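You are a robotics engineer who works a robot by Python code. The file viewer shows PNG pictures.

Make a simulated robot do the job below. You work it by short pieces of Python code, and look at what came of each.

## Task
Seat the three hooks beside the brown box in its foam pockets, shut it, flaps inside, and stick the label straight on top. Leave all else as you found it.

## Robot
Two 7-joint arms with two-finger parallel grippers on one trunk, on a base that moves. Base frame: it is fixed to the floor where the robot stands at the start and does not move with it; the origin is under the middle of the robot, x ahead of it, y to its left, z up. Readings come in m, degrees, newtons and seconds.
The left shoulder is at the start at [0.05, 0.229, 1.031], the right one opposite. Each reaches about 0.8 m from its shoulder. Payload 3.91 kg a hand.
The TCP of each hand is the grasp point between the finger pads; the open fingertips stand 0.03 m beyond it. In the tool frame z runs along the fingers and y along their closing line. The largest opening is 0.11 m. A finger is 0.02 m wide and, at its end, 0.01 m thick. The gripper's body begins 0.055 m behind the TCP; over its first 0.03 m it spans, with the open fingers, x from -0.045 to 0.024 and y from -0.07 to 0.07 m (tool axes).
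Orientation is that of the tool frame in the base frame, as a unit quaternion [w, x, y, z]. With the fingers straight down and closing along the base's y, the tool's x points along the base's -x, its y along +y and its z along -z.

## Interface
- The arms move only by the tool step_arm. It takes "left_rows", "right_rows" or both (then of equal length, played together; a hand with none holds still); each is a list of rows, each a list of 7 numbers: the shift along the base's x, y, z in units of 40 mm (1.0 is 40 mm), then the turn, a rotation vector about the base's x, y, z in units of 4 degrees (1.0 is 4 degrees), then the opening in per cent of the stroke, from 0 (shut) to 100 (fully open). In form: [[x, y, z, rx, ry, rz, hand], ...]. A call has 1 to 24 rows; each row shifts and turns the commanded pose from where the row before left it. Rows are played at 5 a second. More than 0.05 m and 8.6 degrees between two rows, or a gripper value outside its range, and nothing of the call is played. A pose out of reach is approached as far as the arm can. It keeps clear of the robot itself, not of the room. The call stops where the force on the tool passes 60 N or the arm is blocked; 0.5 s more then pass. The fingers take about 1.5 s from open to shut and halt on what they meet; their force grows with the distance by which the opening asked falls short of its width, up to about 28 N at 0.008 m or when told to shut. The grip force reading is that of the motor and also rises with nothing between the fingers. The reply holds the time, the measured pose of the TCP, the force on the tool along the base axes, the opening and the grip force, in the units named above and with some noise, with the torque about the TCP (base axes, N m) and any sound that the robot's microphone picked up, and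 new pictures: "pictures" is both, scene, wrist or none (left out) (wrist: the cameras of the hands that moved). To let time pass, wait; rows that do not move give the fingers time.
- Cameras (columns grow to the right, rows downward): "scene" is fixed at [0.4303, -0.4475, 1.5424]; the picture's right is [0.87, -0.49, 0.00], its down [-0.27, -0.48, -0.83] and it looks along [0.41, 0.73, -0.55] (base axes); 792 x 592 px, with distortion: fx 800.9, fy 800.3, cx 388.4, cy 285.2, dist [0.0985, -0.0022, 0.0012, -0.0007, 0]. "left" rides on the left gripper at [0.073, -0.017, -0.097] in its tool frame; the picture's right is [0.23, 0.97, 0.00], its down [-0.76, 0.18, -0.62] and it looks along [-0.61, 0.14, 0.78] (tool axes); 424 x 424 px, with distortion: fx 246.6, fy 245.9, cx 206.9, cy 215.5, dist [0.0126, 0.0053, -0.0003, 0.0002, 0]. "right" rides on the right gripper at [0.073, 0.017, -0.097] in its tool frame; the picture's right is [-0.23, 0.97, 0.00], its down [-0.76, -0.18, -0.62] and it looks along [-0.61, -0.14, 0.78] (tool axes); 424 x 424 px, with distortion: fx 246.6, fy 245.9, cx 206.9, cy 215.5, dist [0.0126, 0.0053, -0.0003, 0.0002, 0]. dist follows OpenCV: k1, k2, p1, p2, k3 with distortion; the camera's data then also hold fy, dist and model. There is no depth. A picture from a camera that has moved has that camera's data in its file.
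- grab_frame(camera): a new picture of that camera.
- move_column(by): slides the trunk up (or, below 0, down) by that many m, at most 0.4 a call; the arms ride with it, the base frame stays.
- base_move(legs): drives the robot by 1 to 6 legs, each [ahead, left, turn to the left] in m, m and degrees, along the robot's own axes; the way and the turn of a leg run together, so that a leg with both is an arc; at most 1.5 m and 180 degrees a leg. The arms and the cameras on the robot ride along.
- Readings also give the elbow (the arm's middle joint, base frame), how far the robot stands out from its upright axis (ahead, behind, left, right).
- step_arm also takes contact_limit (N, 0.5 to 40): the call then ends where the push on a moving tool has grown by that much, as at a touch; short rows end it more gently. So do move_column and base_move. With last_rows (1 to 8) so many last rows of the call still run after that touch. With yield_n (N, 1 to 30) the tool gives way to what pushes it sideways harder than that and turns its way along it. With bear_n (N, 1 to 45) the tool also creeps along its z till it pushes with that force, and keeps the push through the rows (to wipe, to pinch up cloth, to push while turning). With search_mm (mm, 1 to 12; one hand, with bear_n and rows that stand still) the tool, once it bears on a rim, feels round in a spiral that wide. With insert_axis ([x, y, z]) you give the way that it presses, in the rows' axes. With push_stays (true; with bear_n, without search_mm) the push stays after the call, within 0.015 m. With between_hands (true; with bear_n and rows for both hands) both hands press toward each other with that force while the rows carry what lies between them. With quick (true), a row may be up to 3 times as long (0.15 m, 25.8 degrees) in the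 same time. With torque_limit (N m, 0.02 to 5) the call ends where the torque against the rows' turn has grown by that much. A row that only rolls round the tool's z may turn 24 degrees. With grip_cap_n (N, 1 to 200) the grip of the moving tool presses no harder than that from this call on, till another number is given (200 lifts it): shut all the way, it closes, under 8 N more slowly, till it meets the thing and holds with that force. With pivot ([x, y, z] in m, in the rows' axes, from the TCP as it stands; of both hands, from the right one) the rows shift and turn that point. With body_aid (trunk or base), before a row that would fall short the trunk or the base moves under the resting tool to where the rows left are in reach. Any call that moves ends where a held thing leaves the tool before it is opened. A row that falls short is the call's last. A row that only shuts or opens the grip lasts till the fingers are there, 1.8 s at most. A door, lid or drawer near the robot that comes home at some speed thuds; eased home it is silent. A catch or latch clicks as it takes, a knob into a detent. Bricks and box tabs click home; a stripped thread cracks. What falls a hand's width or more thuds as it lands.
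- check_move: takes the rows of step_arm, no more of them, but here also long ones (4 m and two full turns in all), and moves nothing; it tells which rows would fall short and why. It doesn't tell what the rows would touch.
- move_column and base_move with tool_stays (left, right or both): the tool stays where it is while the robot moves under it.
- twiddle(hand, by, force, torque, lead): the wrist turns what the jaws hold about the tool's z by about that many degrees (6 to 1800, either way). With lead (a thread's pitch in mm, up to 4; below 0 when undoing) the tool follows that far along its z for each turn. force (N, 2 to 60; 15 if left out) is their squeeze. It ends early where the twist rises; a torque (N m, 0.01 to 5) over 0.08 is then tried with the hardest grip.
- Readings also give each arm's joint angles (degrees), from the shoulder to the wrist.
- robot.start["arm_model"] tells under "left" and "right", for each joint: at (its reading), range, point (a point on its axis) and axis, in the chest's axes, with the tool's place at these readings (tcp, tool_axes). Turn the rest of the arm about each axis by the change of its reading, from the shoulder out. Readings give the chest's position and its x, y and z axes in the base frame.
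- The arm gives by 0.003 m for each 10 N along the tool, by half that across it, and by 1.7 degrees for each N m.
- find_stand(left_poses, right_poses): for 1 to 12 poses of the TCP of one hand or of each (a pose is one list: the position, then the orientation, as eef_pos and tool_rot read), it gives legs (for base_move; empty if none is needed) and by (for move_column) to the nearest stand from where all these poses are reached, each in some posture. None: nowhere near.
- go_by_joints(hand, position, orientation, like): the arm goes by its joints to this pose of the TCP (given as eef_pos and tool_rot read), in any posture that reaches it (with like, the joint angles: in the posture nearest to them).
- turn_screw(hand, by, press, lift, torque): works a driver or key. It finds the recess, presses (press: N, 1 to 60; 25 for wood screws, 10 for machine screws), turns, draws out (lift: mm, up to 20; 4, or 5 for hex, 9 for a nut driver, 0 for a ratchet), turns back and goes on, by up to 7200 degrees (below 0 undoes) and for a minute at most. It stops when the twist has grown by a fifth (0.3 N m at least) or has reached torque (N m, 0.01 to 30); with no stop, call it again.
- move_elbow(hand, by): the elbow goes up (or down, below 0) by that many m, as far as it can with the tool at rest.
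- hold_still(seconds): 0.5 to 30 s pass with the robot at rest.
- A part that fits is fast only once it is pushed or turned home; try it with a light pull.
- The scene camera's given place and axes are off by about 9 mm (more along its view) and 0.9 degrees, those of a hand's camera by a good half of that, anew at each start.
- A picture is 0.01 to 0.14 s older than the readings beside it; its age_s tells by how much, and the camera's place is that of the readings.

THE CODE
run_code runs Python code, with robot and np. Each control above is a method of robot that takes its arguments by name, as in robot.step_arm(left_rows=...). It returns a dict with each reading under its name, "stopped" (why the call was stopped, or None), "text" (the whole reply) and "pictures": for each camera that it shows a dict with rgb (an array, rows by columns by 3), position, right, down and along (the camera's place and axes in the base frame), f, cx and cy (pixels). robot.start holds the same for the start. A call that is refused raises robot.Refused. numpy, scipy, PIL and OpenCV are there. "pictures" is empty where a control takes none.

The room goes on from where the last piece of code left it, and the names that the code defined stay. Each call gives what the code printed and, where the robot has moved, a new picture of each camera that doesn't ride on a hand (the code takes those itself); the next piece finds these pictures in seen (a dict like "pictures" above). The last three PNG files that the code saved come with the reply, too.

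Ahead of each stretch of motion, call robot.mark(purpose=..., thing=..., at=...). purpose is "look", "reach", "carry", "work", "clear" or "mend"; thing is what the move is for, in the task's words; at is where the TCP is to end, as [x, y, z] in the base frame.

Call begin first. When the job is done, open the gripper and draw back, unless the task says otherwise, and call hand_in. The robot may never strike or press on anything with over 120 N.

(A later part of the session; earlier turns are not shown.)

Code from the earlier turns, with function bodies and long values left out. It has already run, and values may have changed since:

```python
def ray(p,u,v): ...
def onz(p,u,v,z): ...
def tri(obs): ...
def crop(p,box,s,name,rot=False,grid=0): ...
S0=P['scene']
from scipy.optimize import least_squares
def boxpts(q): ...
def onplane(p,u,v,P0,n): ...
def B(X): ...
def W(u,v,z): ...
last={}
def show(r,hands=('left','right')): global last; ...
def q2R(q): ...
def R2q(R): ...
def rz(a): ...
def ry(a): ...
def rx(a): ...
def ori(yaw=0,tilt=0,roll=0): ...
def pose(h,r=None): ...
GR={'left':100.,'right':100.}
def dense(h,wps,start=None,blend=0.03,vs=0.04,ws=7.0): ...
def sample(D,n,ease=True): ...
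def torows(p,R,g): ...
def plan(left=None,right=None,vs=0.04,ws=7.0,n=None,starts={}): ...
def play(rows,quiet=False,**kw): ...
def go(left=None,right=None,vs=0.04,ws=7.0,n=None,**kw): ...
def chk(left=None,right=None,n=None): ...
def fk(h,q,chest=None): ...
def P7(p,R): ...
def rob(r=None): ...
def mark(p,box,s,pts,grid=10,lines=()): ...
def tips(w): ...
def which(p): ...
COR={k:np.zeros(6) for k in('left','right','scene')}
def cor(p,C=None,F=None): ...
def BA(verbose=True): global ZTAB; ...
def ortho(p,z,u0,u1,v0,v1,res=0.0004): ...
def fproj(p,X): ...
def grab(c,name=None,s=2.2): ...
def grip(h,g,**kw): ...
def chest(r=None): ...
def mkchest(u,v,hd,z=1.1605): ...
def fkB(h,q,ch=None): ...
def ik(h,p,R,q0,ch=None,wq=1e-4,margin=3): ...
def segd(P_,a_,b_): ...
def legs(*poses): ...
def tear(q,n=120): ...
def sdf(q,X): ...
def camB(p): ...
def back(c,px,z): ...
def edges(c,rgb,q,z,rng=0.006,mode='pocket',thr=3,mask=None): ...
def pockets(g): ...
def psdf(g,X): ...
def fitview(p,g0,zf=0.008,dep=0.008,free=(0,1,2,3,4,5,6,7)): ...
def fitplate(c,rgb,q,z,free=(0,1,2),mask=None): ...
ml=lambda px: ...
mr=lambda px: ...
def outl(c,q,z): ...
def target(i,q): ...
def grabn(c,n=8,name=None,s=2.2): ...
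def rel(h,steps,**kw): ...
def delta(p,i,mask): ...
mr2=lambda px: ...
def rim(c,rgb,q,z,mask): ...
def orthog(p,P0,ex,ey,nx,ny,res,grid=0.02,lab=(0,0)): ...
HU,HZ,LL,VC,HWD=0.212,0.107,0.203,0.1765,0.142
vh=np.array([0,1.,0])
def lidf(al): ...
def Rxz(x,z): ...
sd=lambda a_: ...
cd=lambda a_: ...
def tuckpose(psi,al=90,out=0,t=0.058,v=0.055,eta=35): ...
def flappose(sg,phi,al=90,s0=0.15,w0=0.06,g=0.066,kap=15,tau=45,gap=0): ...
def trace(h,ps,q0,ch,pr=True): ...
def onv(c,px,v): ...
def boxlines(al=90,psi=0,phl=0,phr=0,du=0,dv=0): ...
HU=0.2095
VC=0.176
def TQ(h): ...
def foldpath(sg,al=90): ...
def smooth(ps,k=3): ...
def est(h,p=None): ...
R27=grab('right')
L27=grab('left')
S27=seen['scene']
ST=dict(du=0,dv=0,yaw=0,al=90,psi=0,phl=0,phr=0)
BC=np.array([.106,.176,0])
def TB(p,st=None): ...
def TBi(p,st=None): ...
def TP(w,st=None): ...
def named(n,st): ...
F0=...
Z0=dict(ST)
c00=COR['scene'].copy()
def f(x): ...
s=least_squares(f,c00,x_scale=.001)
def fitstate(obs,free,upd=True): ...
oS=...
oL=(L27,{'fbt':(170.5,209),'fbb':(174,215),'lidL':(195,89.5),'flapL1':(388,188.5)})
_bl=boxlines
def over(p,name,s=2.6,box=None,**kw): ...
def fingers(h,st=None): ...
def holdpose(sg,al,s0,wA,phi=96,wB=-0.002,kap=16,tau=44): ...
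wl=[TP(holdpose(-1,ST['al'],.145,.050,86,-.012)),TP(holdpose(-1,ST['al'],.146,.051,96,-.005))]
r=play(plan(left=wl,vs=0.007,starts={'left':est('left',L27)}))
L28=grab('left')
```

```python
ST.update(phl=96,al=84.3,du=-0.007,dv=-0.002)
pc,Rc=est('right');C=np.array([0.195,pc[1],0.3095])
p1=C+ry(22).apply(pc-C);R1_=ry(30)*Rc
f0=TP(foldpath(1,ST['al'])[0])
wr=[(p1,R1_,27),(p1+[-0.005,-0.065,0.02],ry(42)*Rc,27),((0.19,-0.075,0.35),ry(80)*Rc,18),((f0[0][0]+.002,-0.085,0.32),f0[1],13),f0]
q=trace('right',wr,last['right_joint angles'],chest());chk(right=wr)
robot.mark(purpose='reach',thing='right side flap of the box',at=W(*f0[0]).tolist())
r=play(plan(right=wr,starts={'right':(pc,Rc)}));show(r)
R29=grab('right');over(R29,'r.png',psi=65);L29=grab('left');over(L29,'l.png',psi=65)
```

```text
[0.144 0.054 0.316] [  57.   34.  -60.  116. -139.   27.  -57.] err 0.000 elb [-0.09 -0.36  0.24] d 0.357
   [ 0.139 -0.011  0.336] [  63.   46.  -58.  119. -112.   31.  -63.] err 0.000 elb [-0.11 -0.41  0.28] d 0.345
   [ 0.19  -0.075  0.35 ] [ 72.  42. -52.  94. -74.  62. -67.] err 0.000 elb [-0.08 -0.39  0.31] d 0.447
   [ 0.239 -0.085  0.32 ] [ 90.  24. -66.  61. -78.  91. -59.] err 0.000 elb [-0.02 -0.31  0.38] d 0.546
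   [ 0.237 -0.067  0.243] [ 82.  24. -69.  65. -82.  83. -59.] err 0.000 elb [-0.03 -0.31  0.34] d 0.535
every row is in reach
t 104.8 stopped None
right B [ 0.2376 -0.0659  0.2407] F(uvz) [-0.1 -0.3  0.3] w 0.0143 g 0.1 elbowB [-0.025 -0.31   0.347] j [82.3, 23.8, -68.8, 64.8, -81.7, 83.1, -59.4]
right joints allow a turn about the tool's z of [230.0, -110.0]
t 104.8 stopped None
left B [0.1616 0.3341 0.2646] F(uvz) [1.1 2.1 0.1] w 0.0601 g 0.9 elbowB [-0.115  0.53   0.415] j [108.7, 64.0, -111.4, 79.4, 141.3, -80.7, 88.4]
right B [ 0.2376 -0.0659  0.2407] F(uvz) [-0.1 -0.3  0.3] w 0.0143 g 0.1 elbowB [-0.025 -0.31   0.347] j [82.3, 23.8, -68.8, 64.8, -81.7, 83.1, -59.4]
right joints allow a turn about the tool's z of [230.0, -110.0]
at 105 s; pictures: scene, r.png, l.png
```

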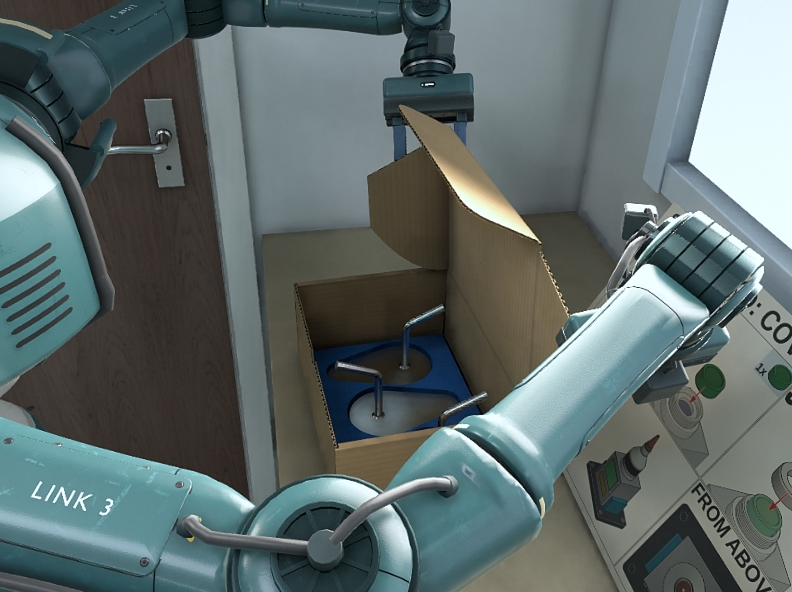

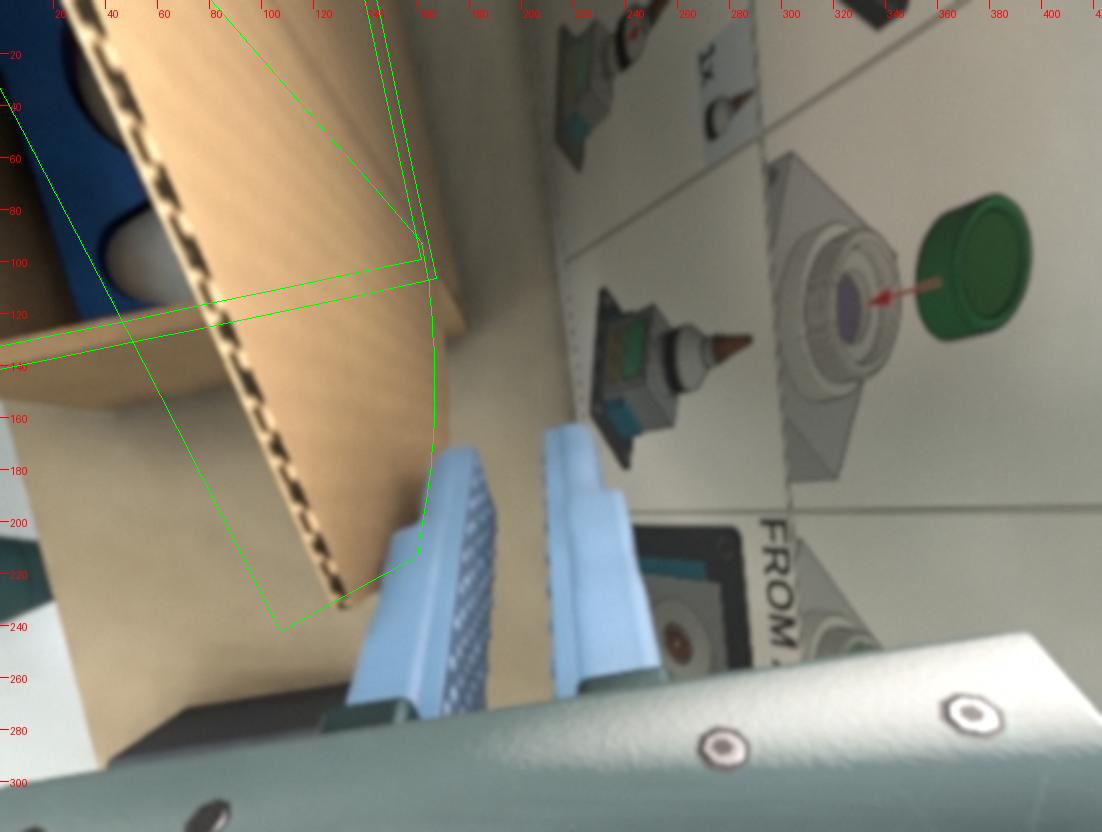

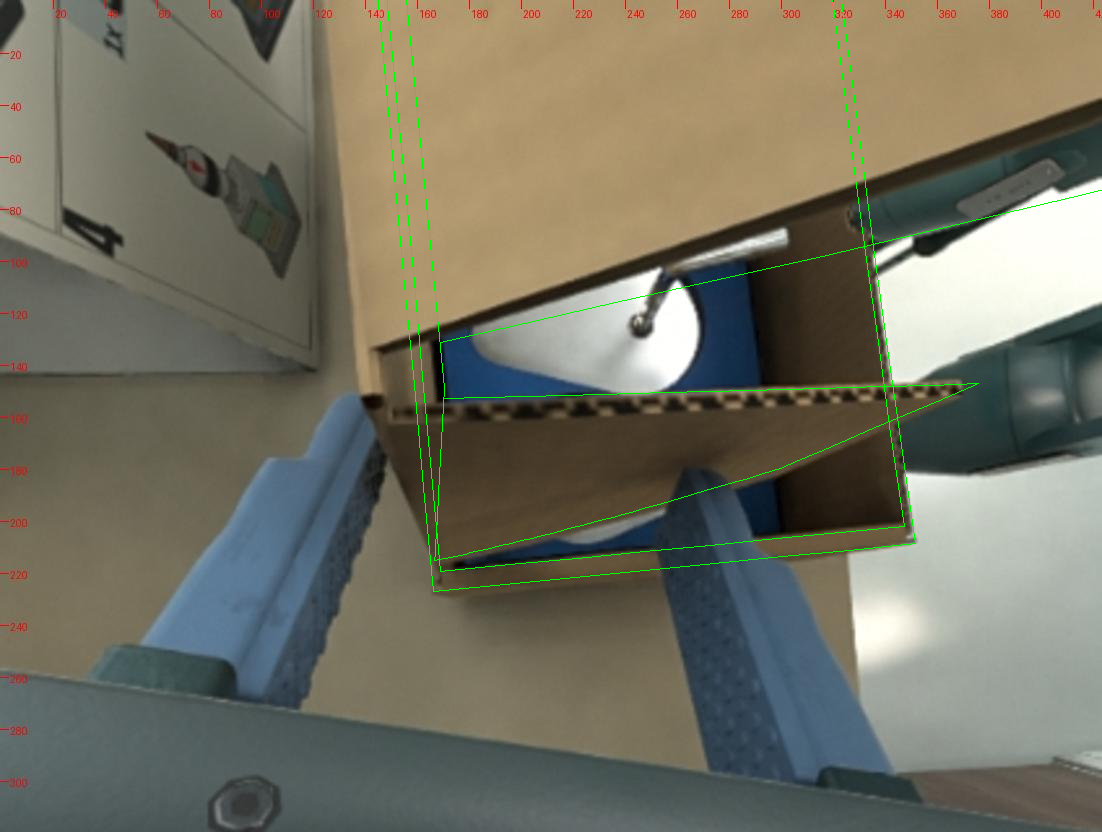

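```python
S29=seen['scene']
ST.update(psi=60,al=87)
fitstate([(S29,{'fft':(293,283),'nft':(335,450),'lidR':(540.5,242.5),'flapL1':(368,176),'flapL2':(370,227),'tuckL':(401,105)}),(L29,{'fbt':(166,226),'fft':(350,208),'lidL':(144,154),'flapL1':(371,149)}),(R29,{'flapR1':(131,233),'nbb':(179,126.5)})],['du','dv','yaw','al','psi','phl'])
wr=[TP(w_) for w_ in smooth(foldpath(1,ST['al'])[:5])[1:]]
robot.mark(purpose='work',thing='right side flap of the box',at=W(*TP(holdpose(1,ST['al'],.146,.055))[0]).tolist())
r=play(plan(right=wr,vs=0.016,starts={'right':est('right',R29)}));show(r)
R30=grab('right');over(R30,'r.png',phr=74);L30=grab('left');over(L30,'l.png',phr=74)
```

```text
{'du': -0.005, 'dv': -0.0016, 'yaw': 4.4418, 'al': 86.1772, 'psi': 56.8291, 'phl': 95.1645} [ 0.7  0.4  3.3 -0.3 -0.2  0.3 -2.  -1.5  0.2 -0.5 -3.5 -0.6 -0.2  2.2  1.1 -0.1 -0.5  0.7  0.5 -0.5 -0.2  1.7  3.5  1.7]
t 107.1 stopped None
right B [ 0.1736 -0.006   0.2592] F(uvz) [ 0.4 -2.8  0.1] w 0.0615 g 0.0 elbowB [-0.027 -0.311  0.329] j [78.8, 23.7, -65.5, 74.8, -72.0, 83.3, -61.2]
right joints allow a turn about the tool's z of [270.0, -110.0]
t 107.1 stopped None
left B [0.1632 0.3341 0.2646] F(uvz) [ 0.7  1.8 -0.5] w 0.0597 g 0.1 elbowB [-0.115  0.534  0.416] j [108.7, 64.0, -111.4, 79.4, 141.3, -80.7, 88.4]
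right B [ 0.1736 -0.006   0.2592] F(uvz) [ 0.4 -2.8  0.1] w 0.0615 g 0.0 elbowB [-0.027 -0.311  0.329] j [78.8, 23.7, -65.5, 74.8, -72.0, 83.3, -61.2]
right joints allow a turn about the tool's z of [270.0, -110.0]
at 107 s; pictures: scene, r.png, l.png
```

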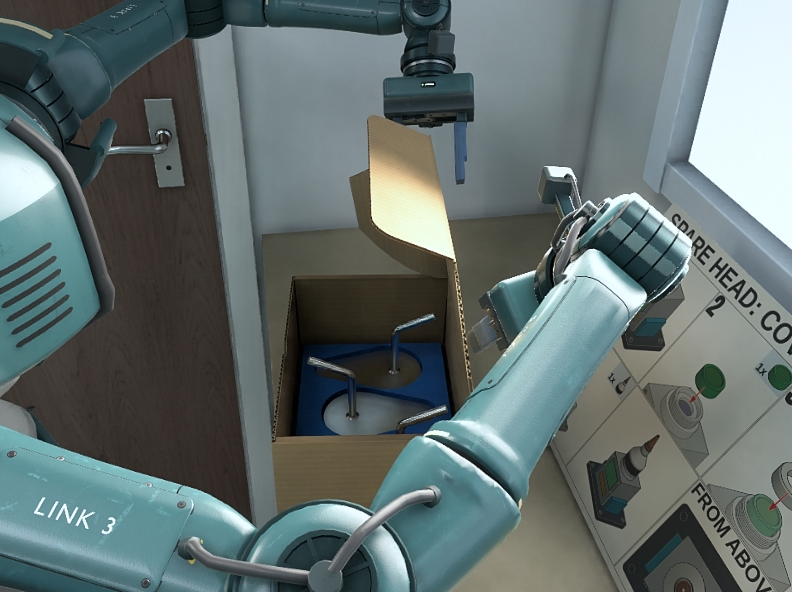

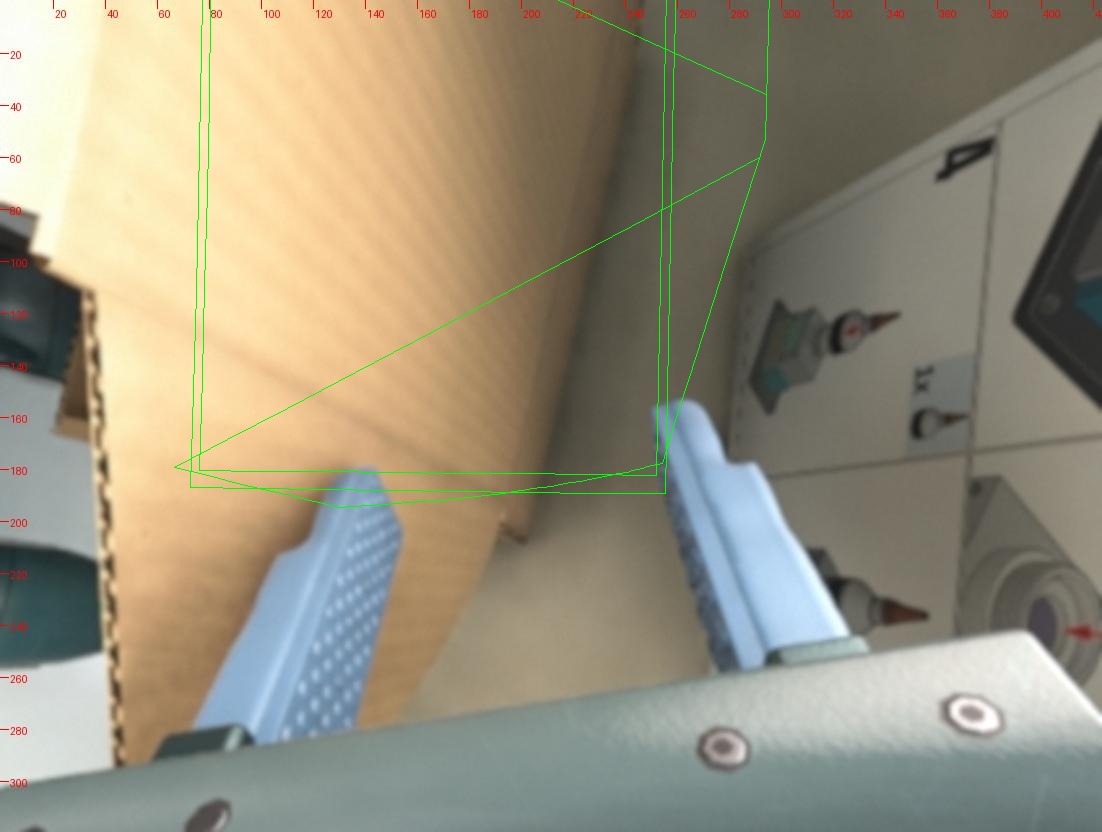

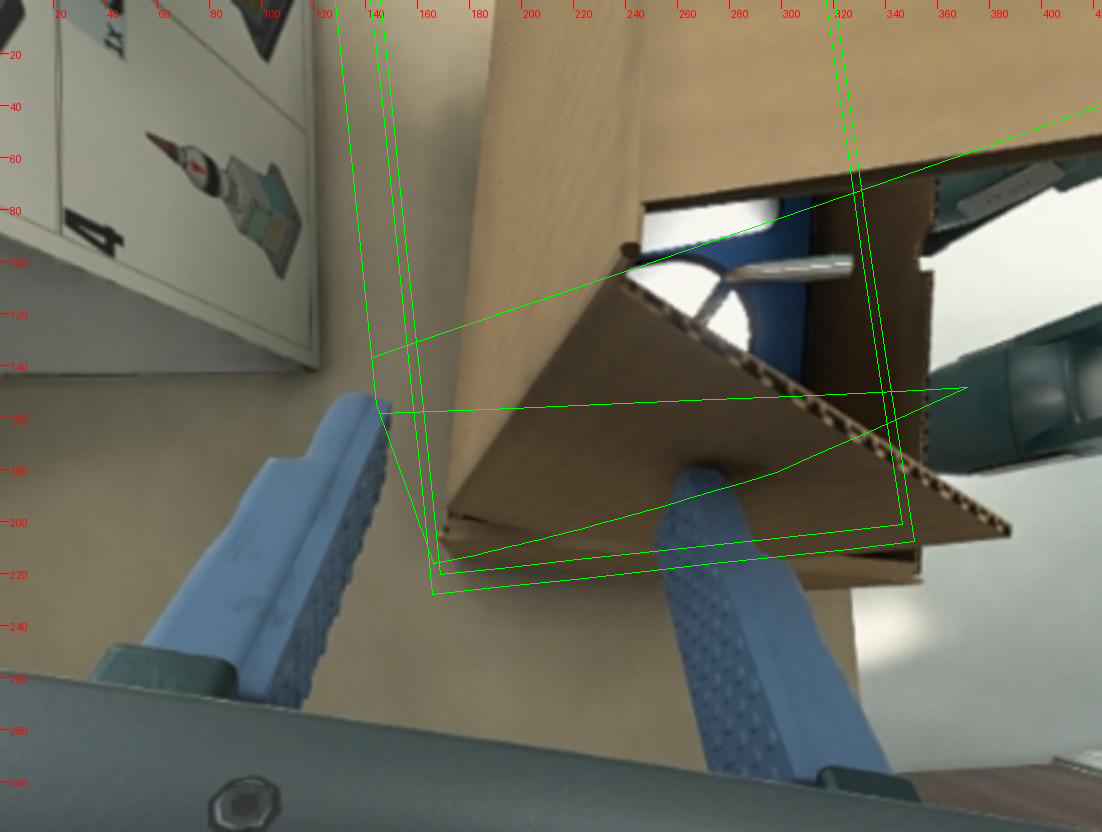

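```python
S30=seen['scene']
ST.update(yaw=-7,du=-.03,al=78,phl=75,phr=10)
fitstate([(S30,{'fft':(291.5,276),'nft':(271.5,441.5),'fbt':(448,275),'lidR':(455,260),'lidL':(430,136),'flapL1':(349,177),'flapL2':(358,227)}),(L30,{'fbt':(168,207),'fft':(354,223),'lidL':(242,95),'flapL1':(388,203)}),(R30,{'nbb':(202,208),'lidR':(14,96)})],['du','dv','yaw','al','phl'])
over(S30,'s.png');over(R30,'r.png');over(L30,'l.png');fingers('left');fingers('right');print(TQ('left'),TQ('right'))
print([named(n,ST).round(3) for n in('nfb','ffb','nbb','fbb')])
```

```text
{'du': -0.0389, 'dv': -0.0036, 'yaw': -7.3442, 'al': 79.7653, 'phl': 82.1866} [ 0.  -0.2 -0.4  1.2  2.1 -1.2 -2.3  2.4 -2.  -0.2 -1.5 -0.3  0.6 -0.  -0.  -1.2 -0.1  1.3 -0.6  0.3  3.3  0.1  1.1  1.3  0.4  0.2]
left 1 s 0.1482 w 0.0345 v 0.3246
left -1 s 0.1429 w -0.0247 v 0.3197
right 1 s 0.1281 w -0.0676 v 0.0491
right -1 s 0.1341 w -0.0113 v 0.0251
[ 0.033 -0.062 -0.04 ] [-0.025 -0.02   0.03 ]
[array([-0.057,  0.033, -0.01 ]), array([-0.018,  0.339, -0.01 ]), array([ 0.152,  0.006, -0.01 ]), array([ 0.191,  0.312, -0.01 ])]
at 107 s; pictures: s.png, r.png, l.png
```

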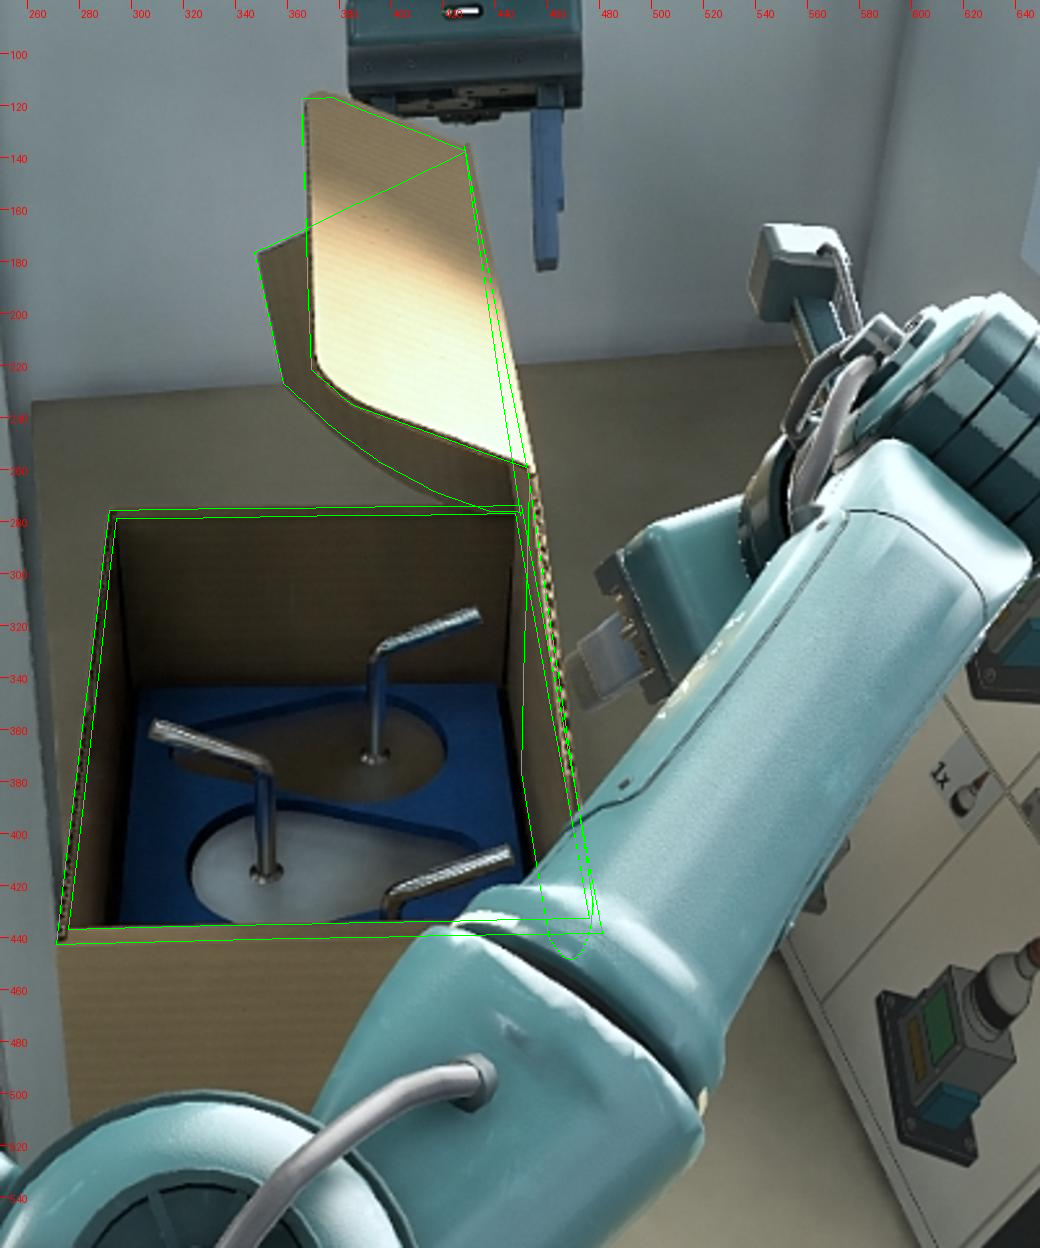

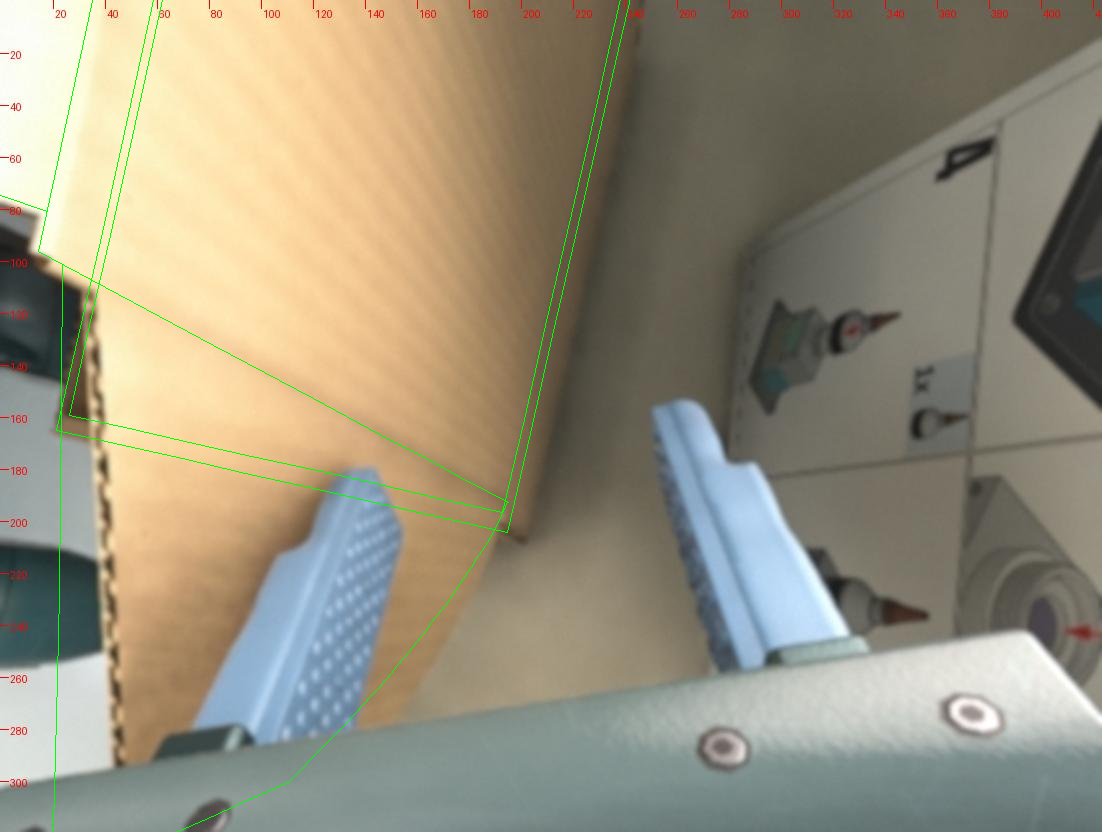

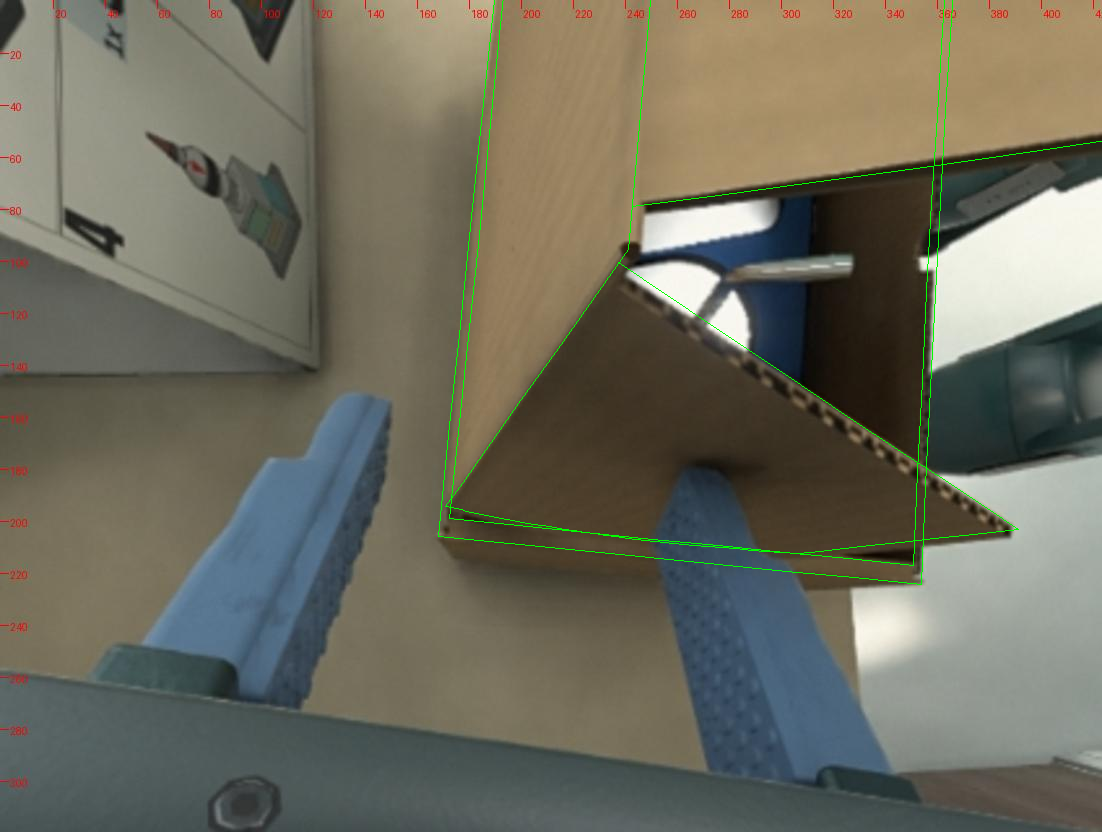

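```python
def forkpose(phi,al,out=0,w0=.08,s0=.16,tau=35,back_=0,g=20):
    s,w=lidf(al);f=-vh*cd(phi)+w*sd(phi);z=-f*sd(tau)-s*cd(tau);x=-f*cd(tau)+s*sd(tau)
    return np.array([HU,VC-HWD,HZ])+s0*s+w0*f-out*z-back_*w,Rxz(x,z),g
ST['phr']=0
wr=[TP(forkpose(0,81,out=-.005,back_=.045,g=42,s0=.15,w0=.075)),TP(forkpose(0,84,out=.062,back_=.03,g=28))]
print(wr[0][0],wr[1][0])
q=trace('right',wr+[TP(forkpose(0,84))]+[forkpose(p,84) for p in(50,100)]+[forkpose(100,al) for al in(65,50,40)],last['right_joint angles'],chest())
robot.mark(purpose='mend',thing='right side flap of the box',at=W(*TP(forkpose(0,84))[0]).tolist())
r=play(plan(right=wr,vs=0.025,starts={'right':est('right',R30)}));show(r)
R31=grab('right');over(R31,'r.png',al=84);L31=grab('left');over(L31,'l.png',al=84)
```

```text
[ 0.1638 -0.056   0.2581] [ 0.1446 -0.0973  0.3198]
   [ 0.164 -0.056  0.258] [ 77.  38. -66.  97. -88.  73. -33.] err 0.000 elb [-0.07 -0.38  0.33] d 0.434
   [ 0.145 -0.097  0.32 ] [ 82.  43. -61.  97. -79.  81. -33.] err 0.000 elb [-0.08 -0.4   0.35] d 0.432
   [ 0.125 -0.059  0.266] [ 77.  41. -65. 105. -85.  74. -28.] err 0.000 elb [-0.08 -0.39  0.33] d 0.404
   [ 0.132 -0.017  0.26 ] [  75.   34.  -67.  117. -121.   77.   33.] err 0.000 elb [-0.06 -0.36  0.31] d 0.354
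   [0.114 0.048 0.258] [  77.    6.  -74.  108. -141.  112.   90.] err 0.000 elb [-0.   -0.22  0.31] d 0.392
   [0.07  0.048 0.219] [  84.    6.  -98.  121. -155.  112.  114.] err 0.000 elb [ 0.   -0.22  0.34] d 0.337
   [0.046 0.048 0.179] [ 100.  -11. -126.  120. -149.  112.  150.] err 0.000 elb [-0.   -0.13  0.42] d 0.339
   [0.036 0.048 0.149] [ 100.  -20. -137.  117. -150.  112.  162.] err 0.018 elb [-0.01 -0.09  0.41] d 0.354
t 109.2 stopped None
right B [ 0.1439 -0.0989  0.321 ] F(uvz) [ 0.3  0.2 -0.1] w 0.0325 g 0.1 elbowB [-0.081 -0.398  0.36 ] j [83.7, 43.5, -62.9, 97.5, -77.4, 80.3, -33.5]
right joints allow a turn about the tool's z of [210.0, -140.0]
t 109.2 stopped None
left B [0.163  0.3341 0.2646] F(uvz) [-0.6  1.3  0.1] w 0.0597 g 0.1 elbowB [-0.115  0.534  0.416] j [108.7, 64.0, -111.4, 79.4, 141.3, -80.7, 88.4]
right B [ 0.1439 -0.0989  0.321 ] F(uvz) [ 0.3  0.2 -0.1] w 0.0325 g 0.1 elbowB [-0.081 -0.398  0.36 ] j [83.7, 43.5, -62.9, 97.5, -77.4, 80.3, -33.5]
right joints allow a turn about the tool's z of [210.0, -140.0]
at 109 s; pictures: scene, r.png, l.png
```

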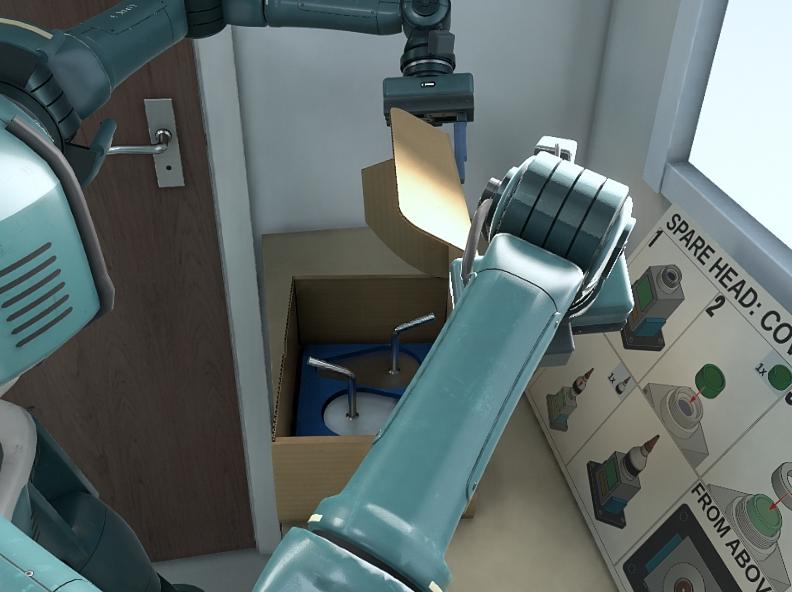

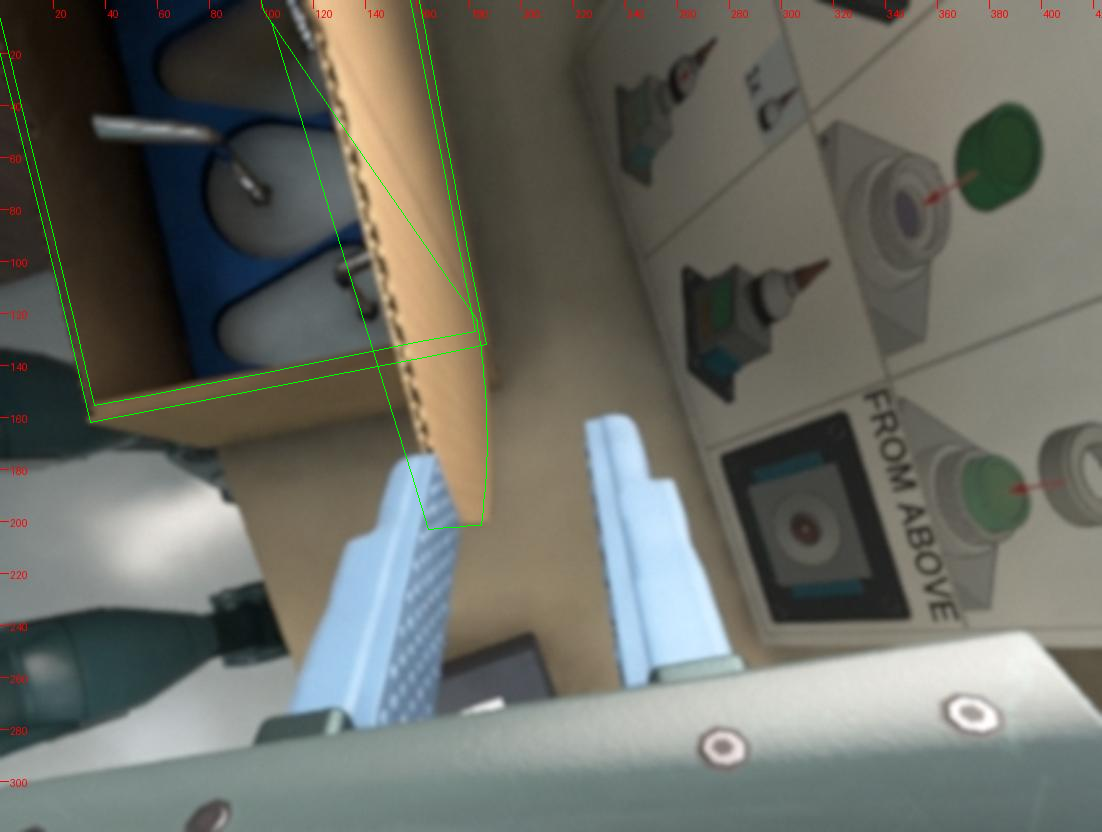

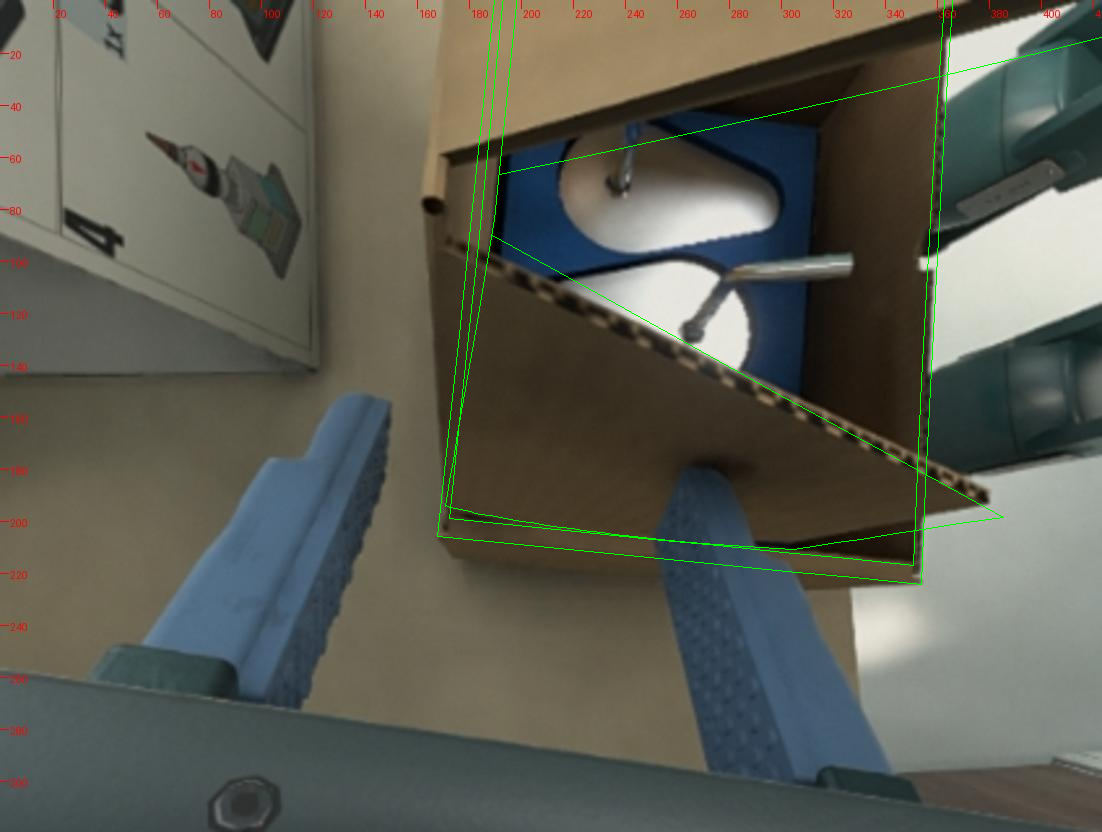

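```python
S31=seen['scene']
fitstate([(S31,{'fft':(291.5,276),'nft':(271.5,441.5),'lidL':(449,132),'flapL1':(361,170),'flapL2':(365,222),'nbb':(473,516)}),(L31,{'fbt':(168,207),'fft':(354,223),'lidL':(166,78),'flapL1':(380,190)}),(R31,{'nbb':(192,148),'nft':(33,163),'flapR2':(186,199)})],['du','dv','yaw','al','phl','phr'])
X=TBi(onv(camB(R31),(145,100),-0.025));print('top edge',X,np.degrees(np.arctan2(X[2]-HZ,HU-X[0])));fingers('left')
for nm,ch in (('here',chest()),('back',mkchest(-.41,.055,-3.6,1.2216))):
  for tau in (15,25):
    print(nm,tau);q=trace('right',[TP(forkpose(0,86,tau=tau,w0=.087,s0=.155))]+[forkpose(p,86,tau=tau,w0=.087,s0=.155) for p in(50,98)]+[forkpose(98,al,tau=tau,w0=.087,s0=.155) for al in(65,50,40)],last['right_joint angles'],ch)
  q=trace('left',[holdpose(-1,al,.146,.051) for al in(86,60,40,25)],last['left_joint angles'],ch)
```

```text
{'du': -0.0387, 'dv': -0.0036, 'yaw': -7.4954, 'al': 85.7407, 'phl': 83.9839, 'phr': 0.4906} [ 0.5 -0.4 -0.6  1.  -2.7  1.6 -0.9 -1.9 -0.1 -2.1  0.8  0.9 -0.7 -1.5 -0.7  1.5 -0.4  0.6  2.1 -0.2  0.3  2.4  1.  -1.3  0.2  2.4]
top edge [ 0.1985 -0.0109  0.2946] 86.65189878598628
left 1 s 0.1439 w 0.0505 v 0.3247
left -1 s 0.1448 w -0.0090 v 0.3200
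here 15
   [ 0.129 -0.067  0.262] [ 87.  34. -74.  99. -88.  89. -22.] err 0.000 elb [-0.05 -0.36  0.37] d 0.428
   [ 0.132 -0.022  0.257] [  88.   27.  -77.  102. -101.   88.   30.] err 0.000 elb [-0.03 -0.33  0.37] d 0.415
   [0.113 0.046 0.256] [  90.   10.  -79.   97. -108.  100.   88.] err 0.000 elb [ 0.   -0.24  0.38] d 0.435
   [0.066 0.046 0.211] [  86.   11.  -90.  118. -133.  102.  108.] err 0.000 elb [-0.   -0.24  0.35] d 0.347
   [0.044 0.046 0.17 ] [  82.    7. -105.  124. -154.  107.  120.] err 0.000 elb [-0.   -0.22  0.33] d 0.324
   [0.035 0.046 0.141] [  86.   -1. -120.  122. -161.  110.  135.] err 0.000 elb [ 0.   -0.18  0.34] d 0.332
here 25
   [ 0.129 -0.067  0.262] [ 83.  38. -70. 101. -86.  82. -25.] err 0.000 elb [-0.06 -0.38  0.35] d 0.419
   [ 0.132 -0.022  0.257] [  83.   31.  -73.  109. -108.   82.   32.] err 0.000 elb [-0.04 -0.35  0.35] d 0.385
   [0.113 0.046 0.256] [  85.    9.  -77.  103. -122.  104.   91.] err 0.000 elb [-0.   -0.24  0.36] d 0.411
   [0.066 0.046 0.211] [  81.    9.  -92.  121. -147.  108.  108.] err 0.000 elb [-0.   -0.23  0.33] d 0.336
   [0.044 0.046 0.17 ] [  85.    2. -113.  123. -161.  112.  127.] err 0.000 elb [ 0.   -0.2   0.34] d 0.327
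   [0.035 0.046 0.141] [  95.  -14. -133.  119. -154.  112.  153.] err 0.000 elb [-0.   -0.12  0.39] d 0.345
   [0.182 0.334 0.266] [ 106.   58. -111.   70.  144.  -86.   83.] err 0.000 elb [-0.09  0.51  0.42] d 0.523
   [0.115 0.334 0.238] [ 108.   83. -110.  105.  128.  -60.   77.] err 0.000 elb [-0.2   0.57  0.39] d 0.404
   [0.076 0.334 0.197] [ 104.   97. -116.  120.  121.  -39.   61.] err 0.000 elb [-0.28  0.58  0.36] d 0.338
   [0.057 0.334 0.16 ] [ 111.  105. -134.  124.  127.  -24.   34.] err 0.000 elb [-0.31  0.58  0.34] d 0.322
back 15
   [ 0.129 -0.067  0.262] [ 89.  27. -75.  80. -88.  89. -34.] err 0.000 elb [-0.1  -0.32  0.37] d 0.494
   [ 0.132 -0.022  0.257] [  89.   22.  -77.   85. -100.   86.   18.] err 0.000 elb [-0.09 -0.29  0.37] d 0.477
   [0.113 0.046 0.256] [  91.    8.  -80.   82. -109.   95.   76.] err 0.000 elb [-0.07 -0.22  0.38] d 0.488
   [0.066 0.046 0.211] [  85.   13.  -88.  107. -134.   94.   97.] err 0.000 elb [-0.07 -0.25  0.35] d 0.393
   [0.044 0.046 0.17 ] [  81.   12. -100.  115. -157.   97.  110.] err 0.000 elb [-0.08 -0.24  0.32] d 0.362
   [0.035 0.046 0.141] [  90.    4. -120.  114. -161.   96.  131.] err 0.000 elb [-0.07 -0.2   0.36] d 0.364
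back 25
   [ 0.129 -0.067  0.262] [ 85.  31. -71.  82. -85.  83. -37.] err 0.000 elb [-0.11 -0.34  0.36] d 0.486
   [ 0.132 -0.022  0.257] [  85.   27.  -74.   93. -106.   78.   20.] err 0.000 elb [-0.1  -0.32  0.35] d 0.448
   [0.113 0.046 0.256] [  87.    9.  -78.   89. -122.   97.   80.] err 0.000 elb [-0.07 -0.22  0.36] d 0.462
   [0.066 0.046 0.211] [  81.   13.  -89.  111. -148.   98.   99.] err 0.000 elb [-0.07 -0.24  0.33] d 0.379
   [0.044 0.046 0.17 ] [  88.    7. -113.  115. -161.   99.  122.] err 0.000 elb [-0.07 -0.22  0.36] d 0.361
   [0.035 0.046 0.141] [  95.   -5. -131.  112. -161.  101.  144.] err 0.000 elb [-0.07 -0.15  0.39] d 0.374
   [0.182 0.334 0.266] [ 100.   42. -108.   42.  146.  -95.   76.] err 0.000 elb [-0.09  0.46  0.41] d 0.584
   [0.115 0.334 0.238] [ 103.   70. -106.   90.  133.  -61.   73.] err 0.000 elb [-0.21  0.56  0.39] d 0.460
   [0.076 0.334 0.197] [  97.   84. -109.  108.  127.  -37.   59.] err 0.000 elb [-0.27  0.58  0.37] d 0.390
   [0.057 0.334 0.16 ] [  89.   88. -113.  114.  144.  -18.   25.] err 0.000 elb [-0.3   0.59  0.37] d 0.366
at 109 s; pictures: none, as the robot has not moved
```

```python
ST.update(al=86.2,phr=0)
FK=dict(tau=15,w0=.087,s0=.155)
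wr=[TP(forkpose(0,ST['al'],out=.062,g=26,**FK)),TP(forkpose(0,ST['al'],g=18,**FK))]
r=play(plan(right=wr,vs=0.022,starts={'right':est('right',R31)}))
R32=grab('right');over(R32,'r.png')
r=grip('right',0.3);print(TQ('right'))
R33=grab('right');over(R33,'r2.png')
```

```text
t 111.1 stopped None
right B [ 0.1296 -0.0663  0.2617] F(uvz) [ 0.4 -0.1 -0.6] w 0.0213 g 0.0 elbowB [-0.046 -0.358  0.368] j [87.6, 33.3, -74.2, 98.1, -88.2, 89.6, -21.8]
right joints allow a turn about the tool's z of [190.0, -150.0]
t 111.9 stopped None
right B [ 0.1295 -0.0661  0.2616] F(uvz) [-0.2  0.2 -0.6] w 0.0021 g 28.2 elbowB [-0.048 -0.357  0.373] j [87.6, 33.3, -74.2, 98.0, -88.1, 89.6, -21.8]
right joints allow a turn about the tool's z of [190.0, -150.0]
[0.001 0.085 0.01 ]
at 112 s; pictures: scene, r.png, r2.png
```

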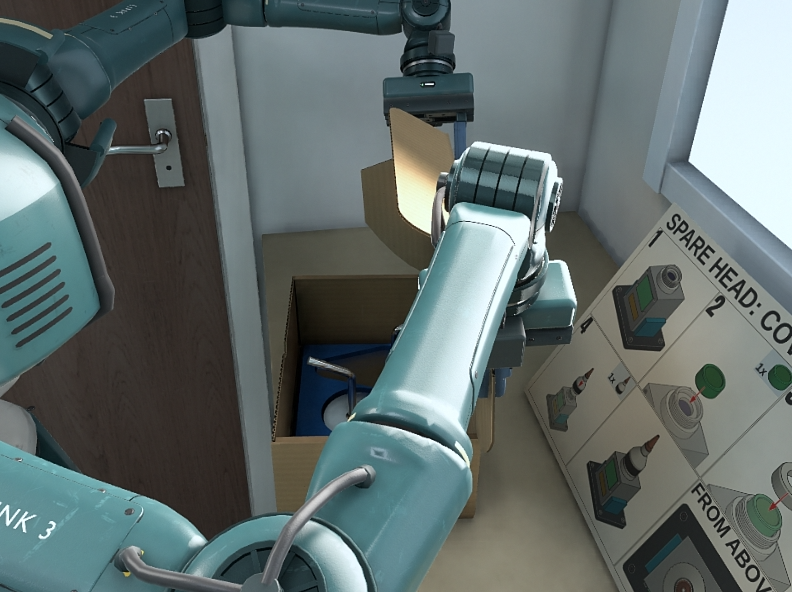

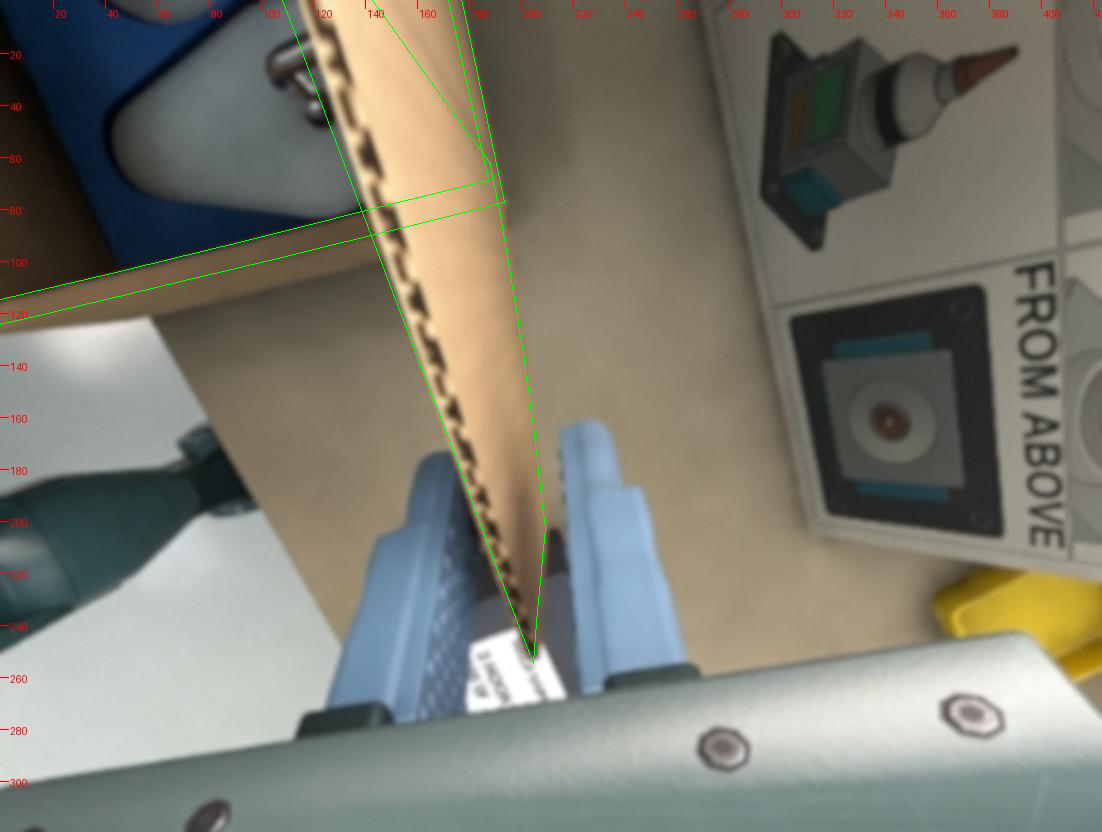

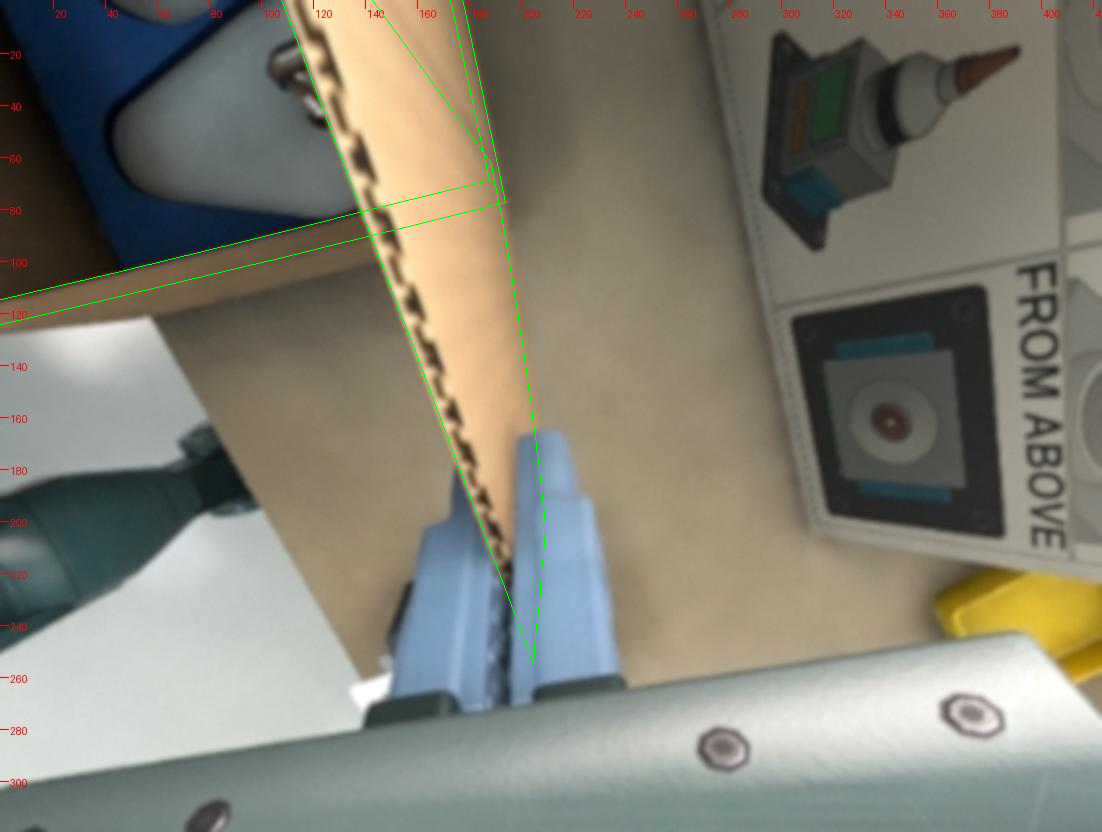

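```python
ST['al']=85.8
S_a=dict(ST);S_b=dict(ST,du=0,dv=0,yaw=0)
def mix(k): return {n:S_a[n]*(1-k)+S_b[n]*k for n in S_a}
ks=np.linspace(0,1,11)
stR=est('right',R33);stL=est('left',L31)
wr=[TP(forkpose(55*k,ST['al'],g=0.3,**FK),mix(k)) for k in ks]
print('offset',stR[0]-wr[0][0],(stR[1]*wr[0][1].inv()).as_rotvec(degrees=True))
wl=[holdpose(-1,ST['al'],.145,.051,94,-.0064)];print(stL[0],wl[0][0],wl[0][2],GR)
wl=[(wl[0][0],wl[0][1],GR['left'])]
robot.mark(purpose='work',thing='right side flap of the box',at=W(*forkpose(98,ST['al'],**FK)[0]).tolist())
r=play(plan(left=wl,right=wr[1:],ws=5,starts={'right':wr[0][:2],'left':stL}));print(TQ('right'))
ST.update(S_b,phr=55,phl=94)
R34=grab('right');over(R34,'r.png');L34=grab('left');over(L34,'l.png')
```

```text
offset [ 0.0015  0.0005 -0.0001] [-0.2691  0.3646  0.0254]
[0.1623 0.3354 0.2647] [0.1833 0.3352 0.2651] 54.28471601677815 {'left': 52.96069855295429, 'right': 0.3}
t 114.5 stopped None
left B [0.1826 0.3343 0.2651] F(uvz) [-0.1  1.8 -0.6] w 0.0598 g 0.2 elbowB [-0.088  0.51   0.417] j [105.8, 57.4, -110.2, 68.9, 143.2, -86.7, 82.8]
right B [ 0.1258 -0.0168  0.2575] F(uvz) [-3.2 -3.5  2.2] w 0.0024 g 28.0 elbowB [-0.025 -0.32   0.379] j [90.3, 25.8, -78.8, 102.4, -99.6, 88.1, 37.2]
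left joints allow a turn about the tool's z of [260.0, -100.0]
right joints allow a turn about the tool's z of [140.0, -210.0]
[-0.11   0.215 -0.01 ]
at 115 s; pictures: scene, r.png, l.png
```

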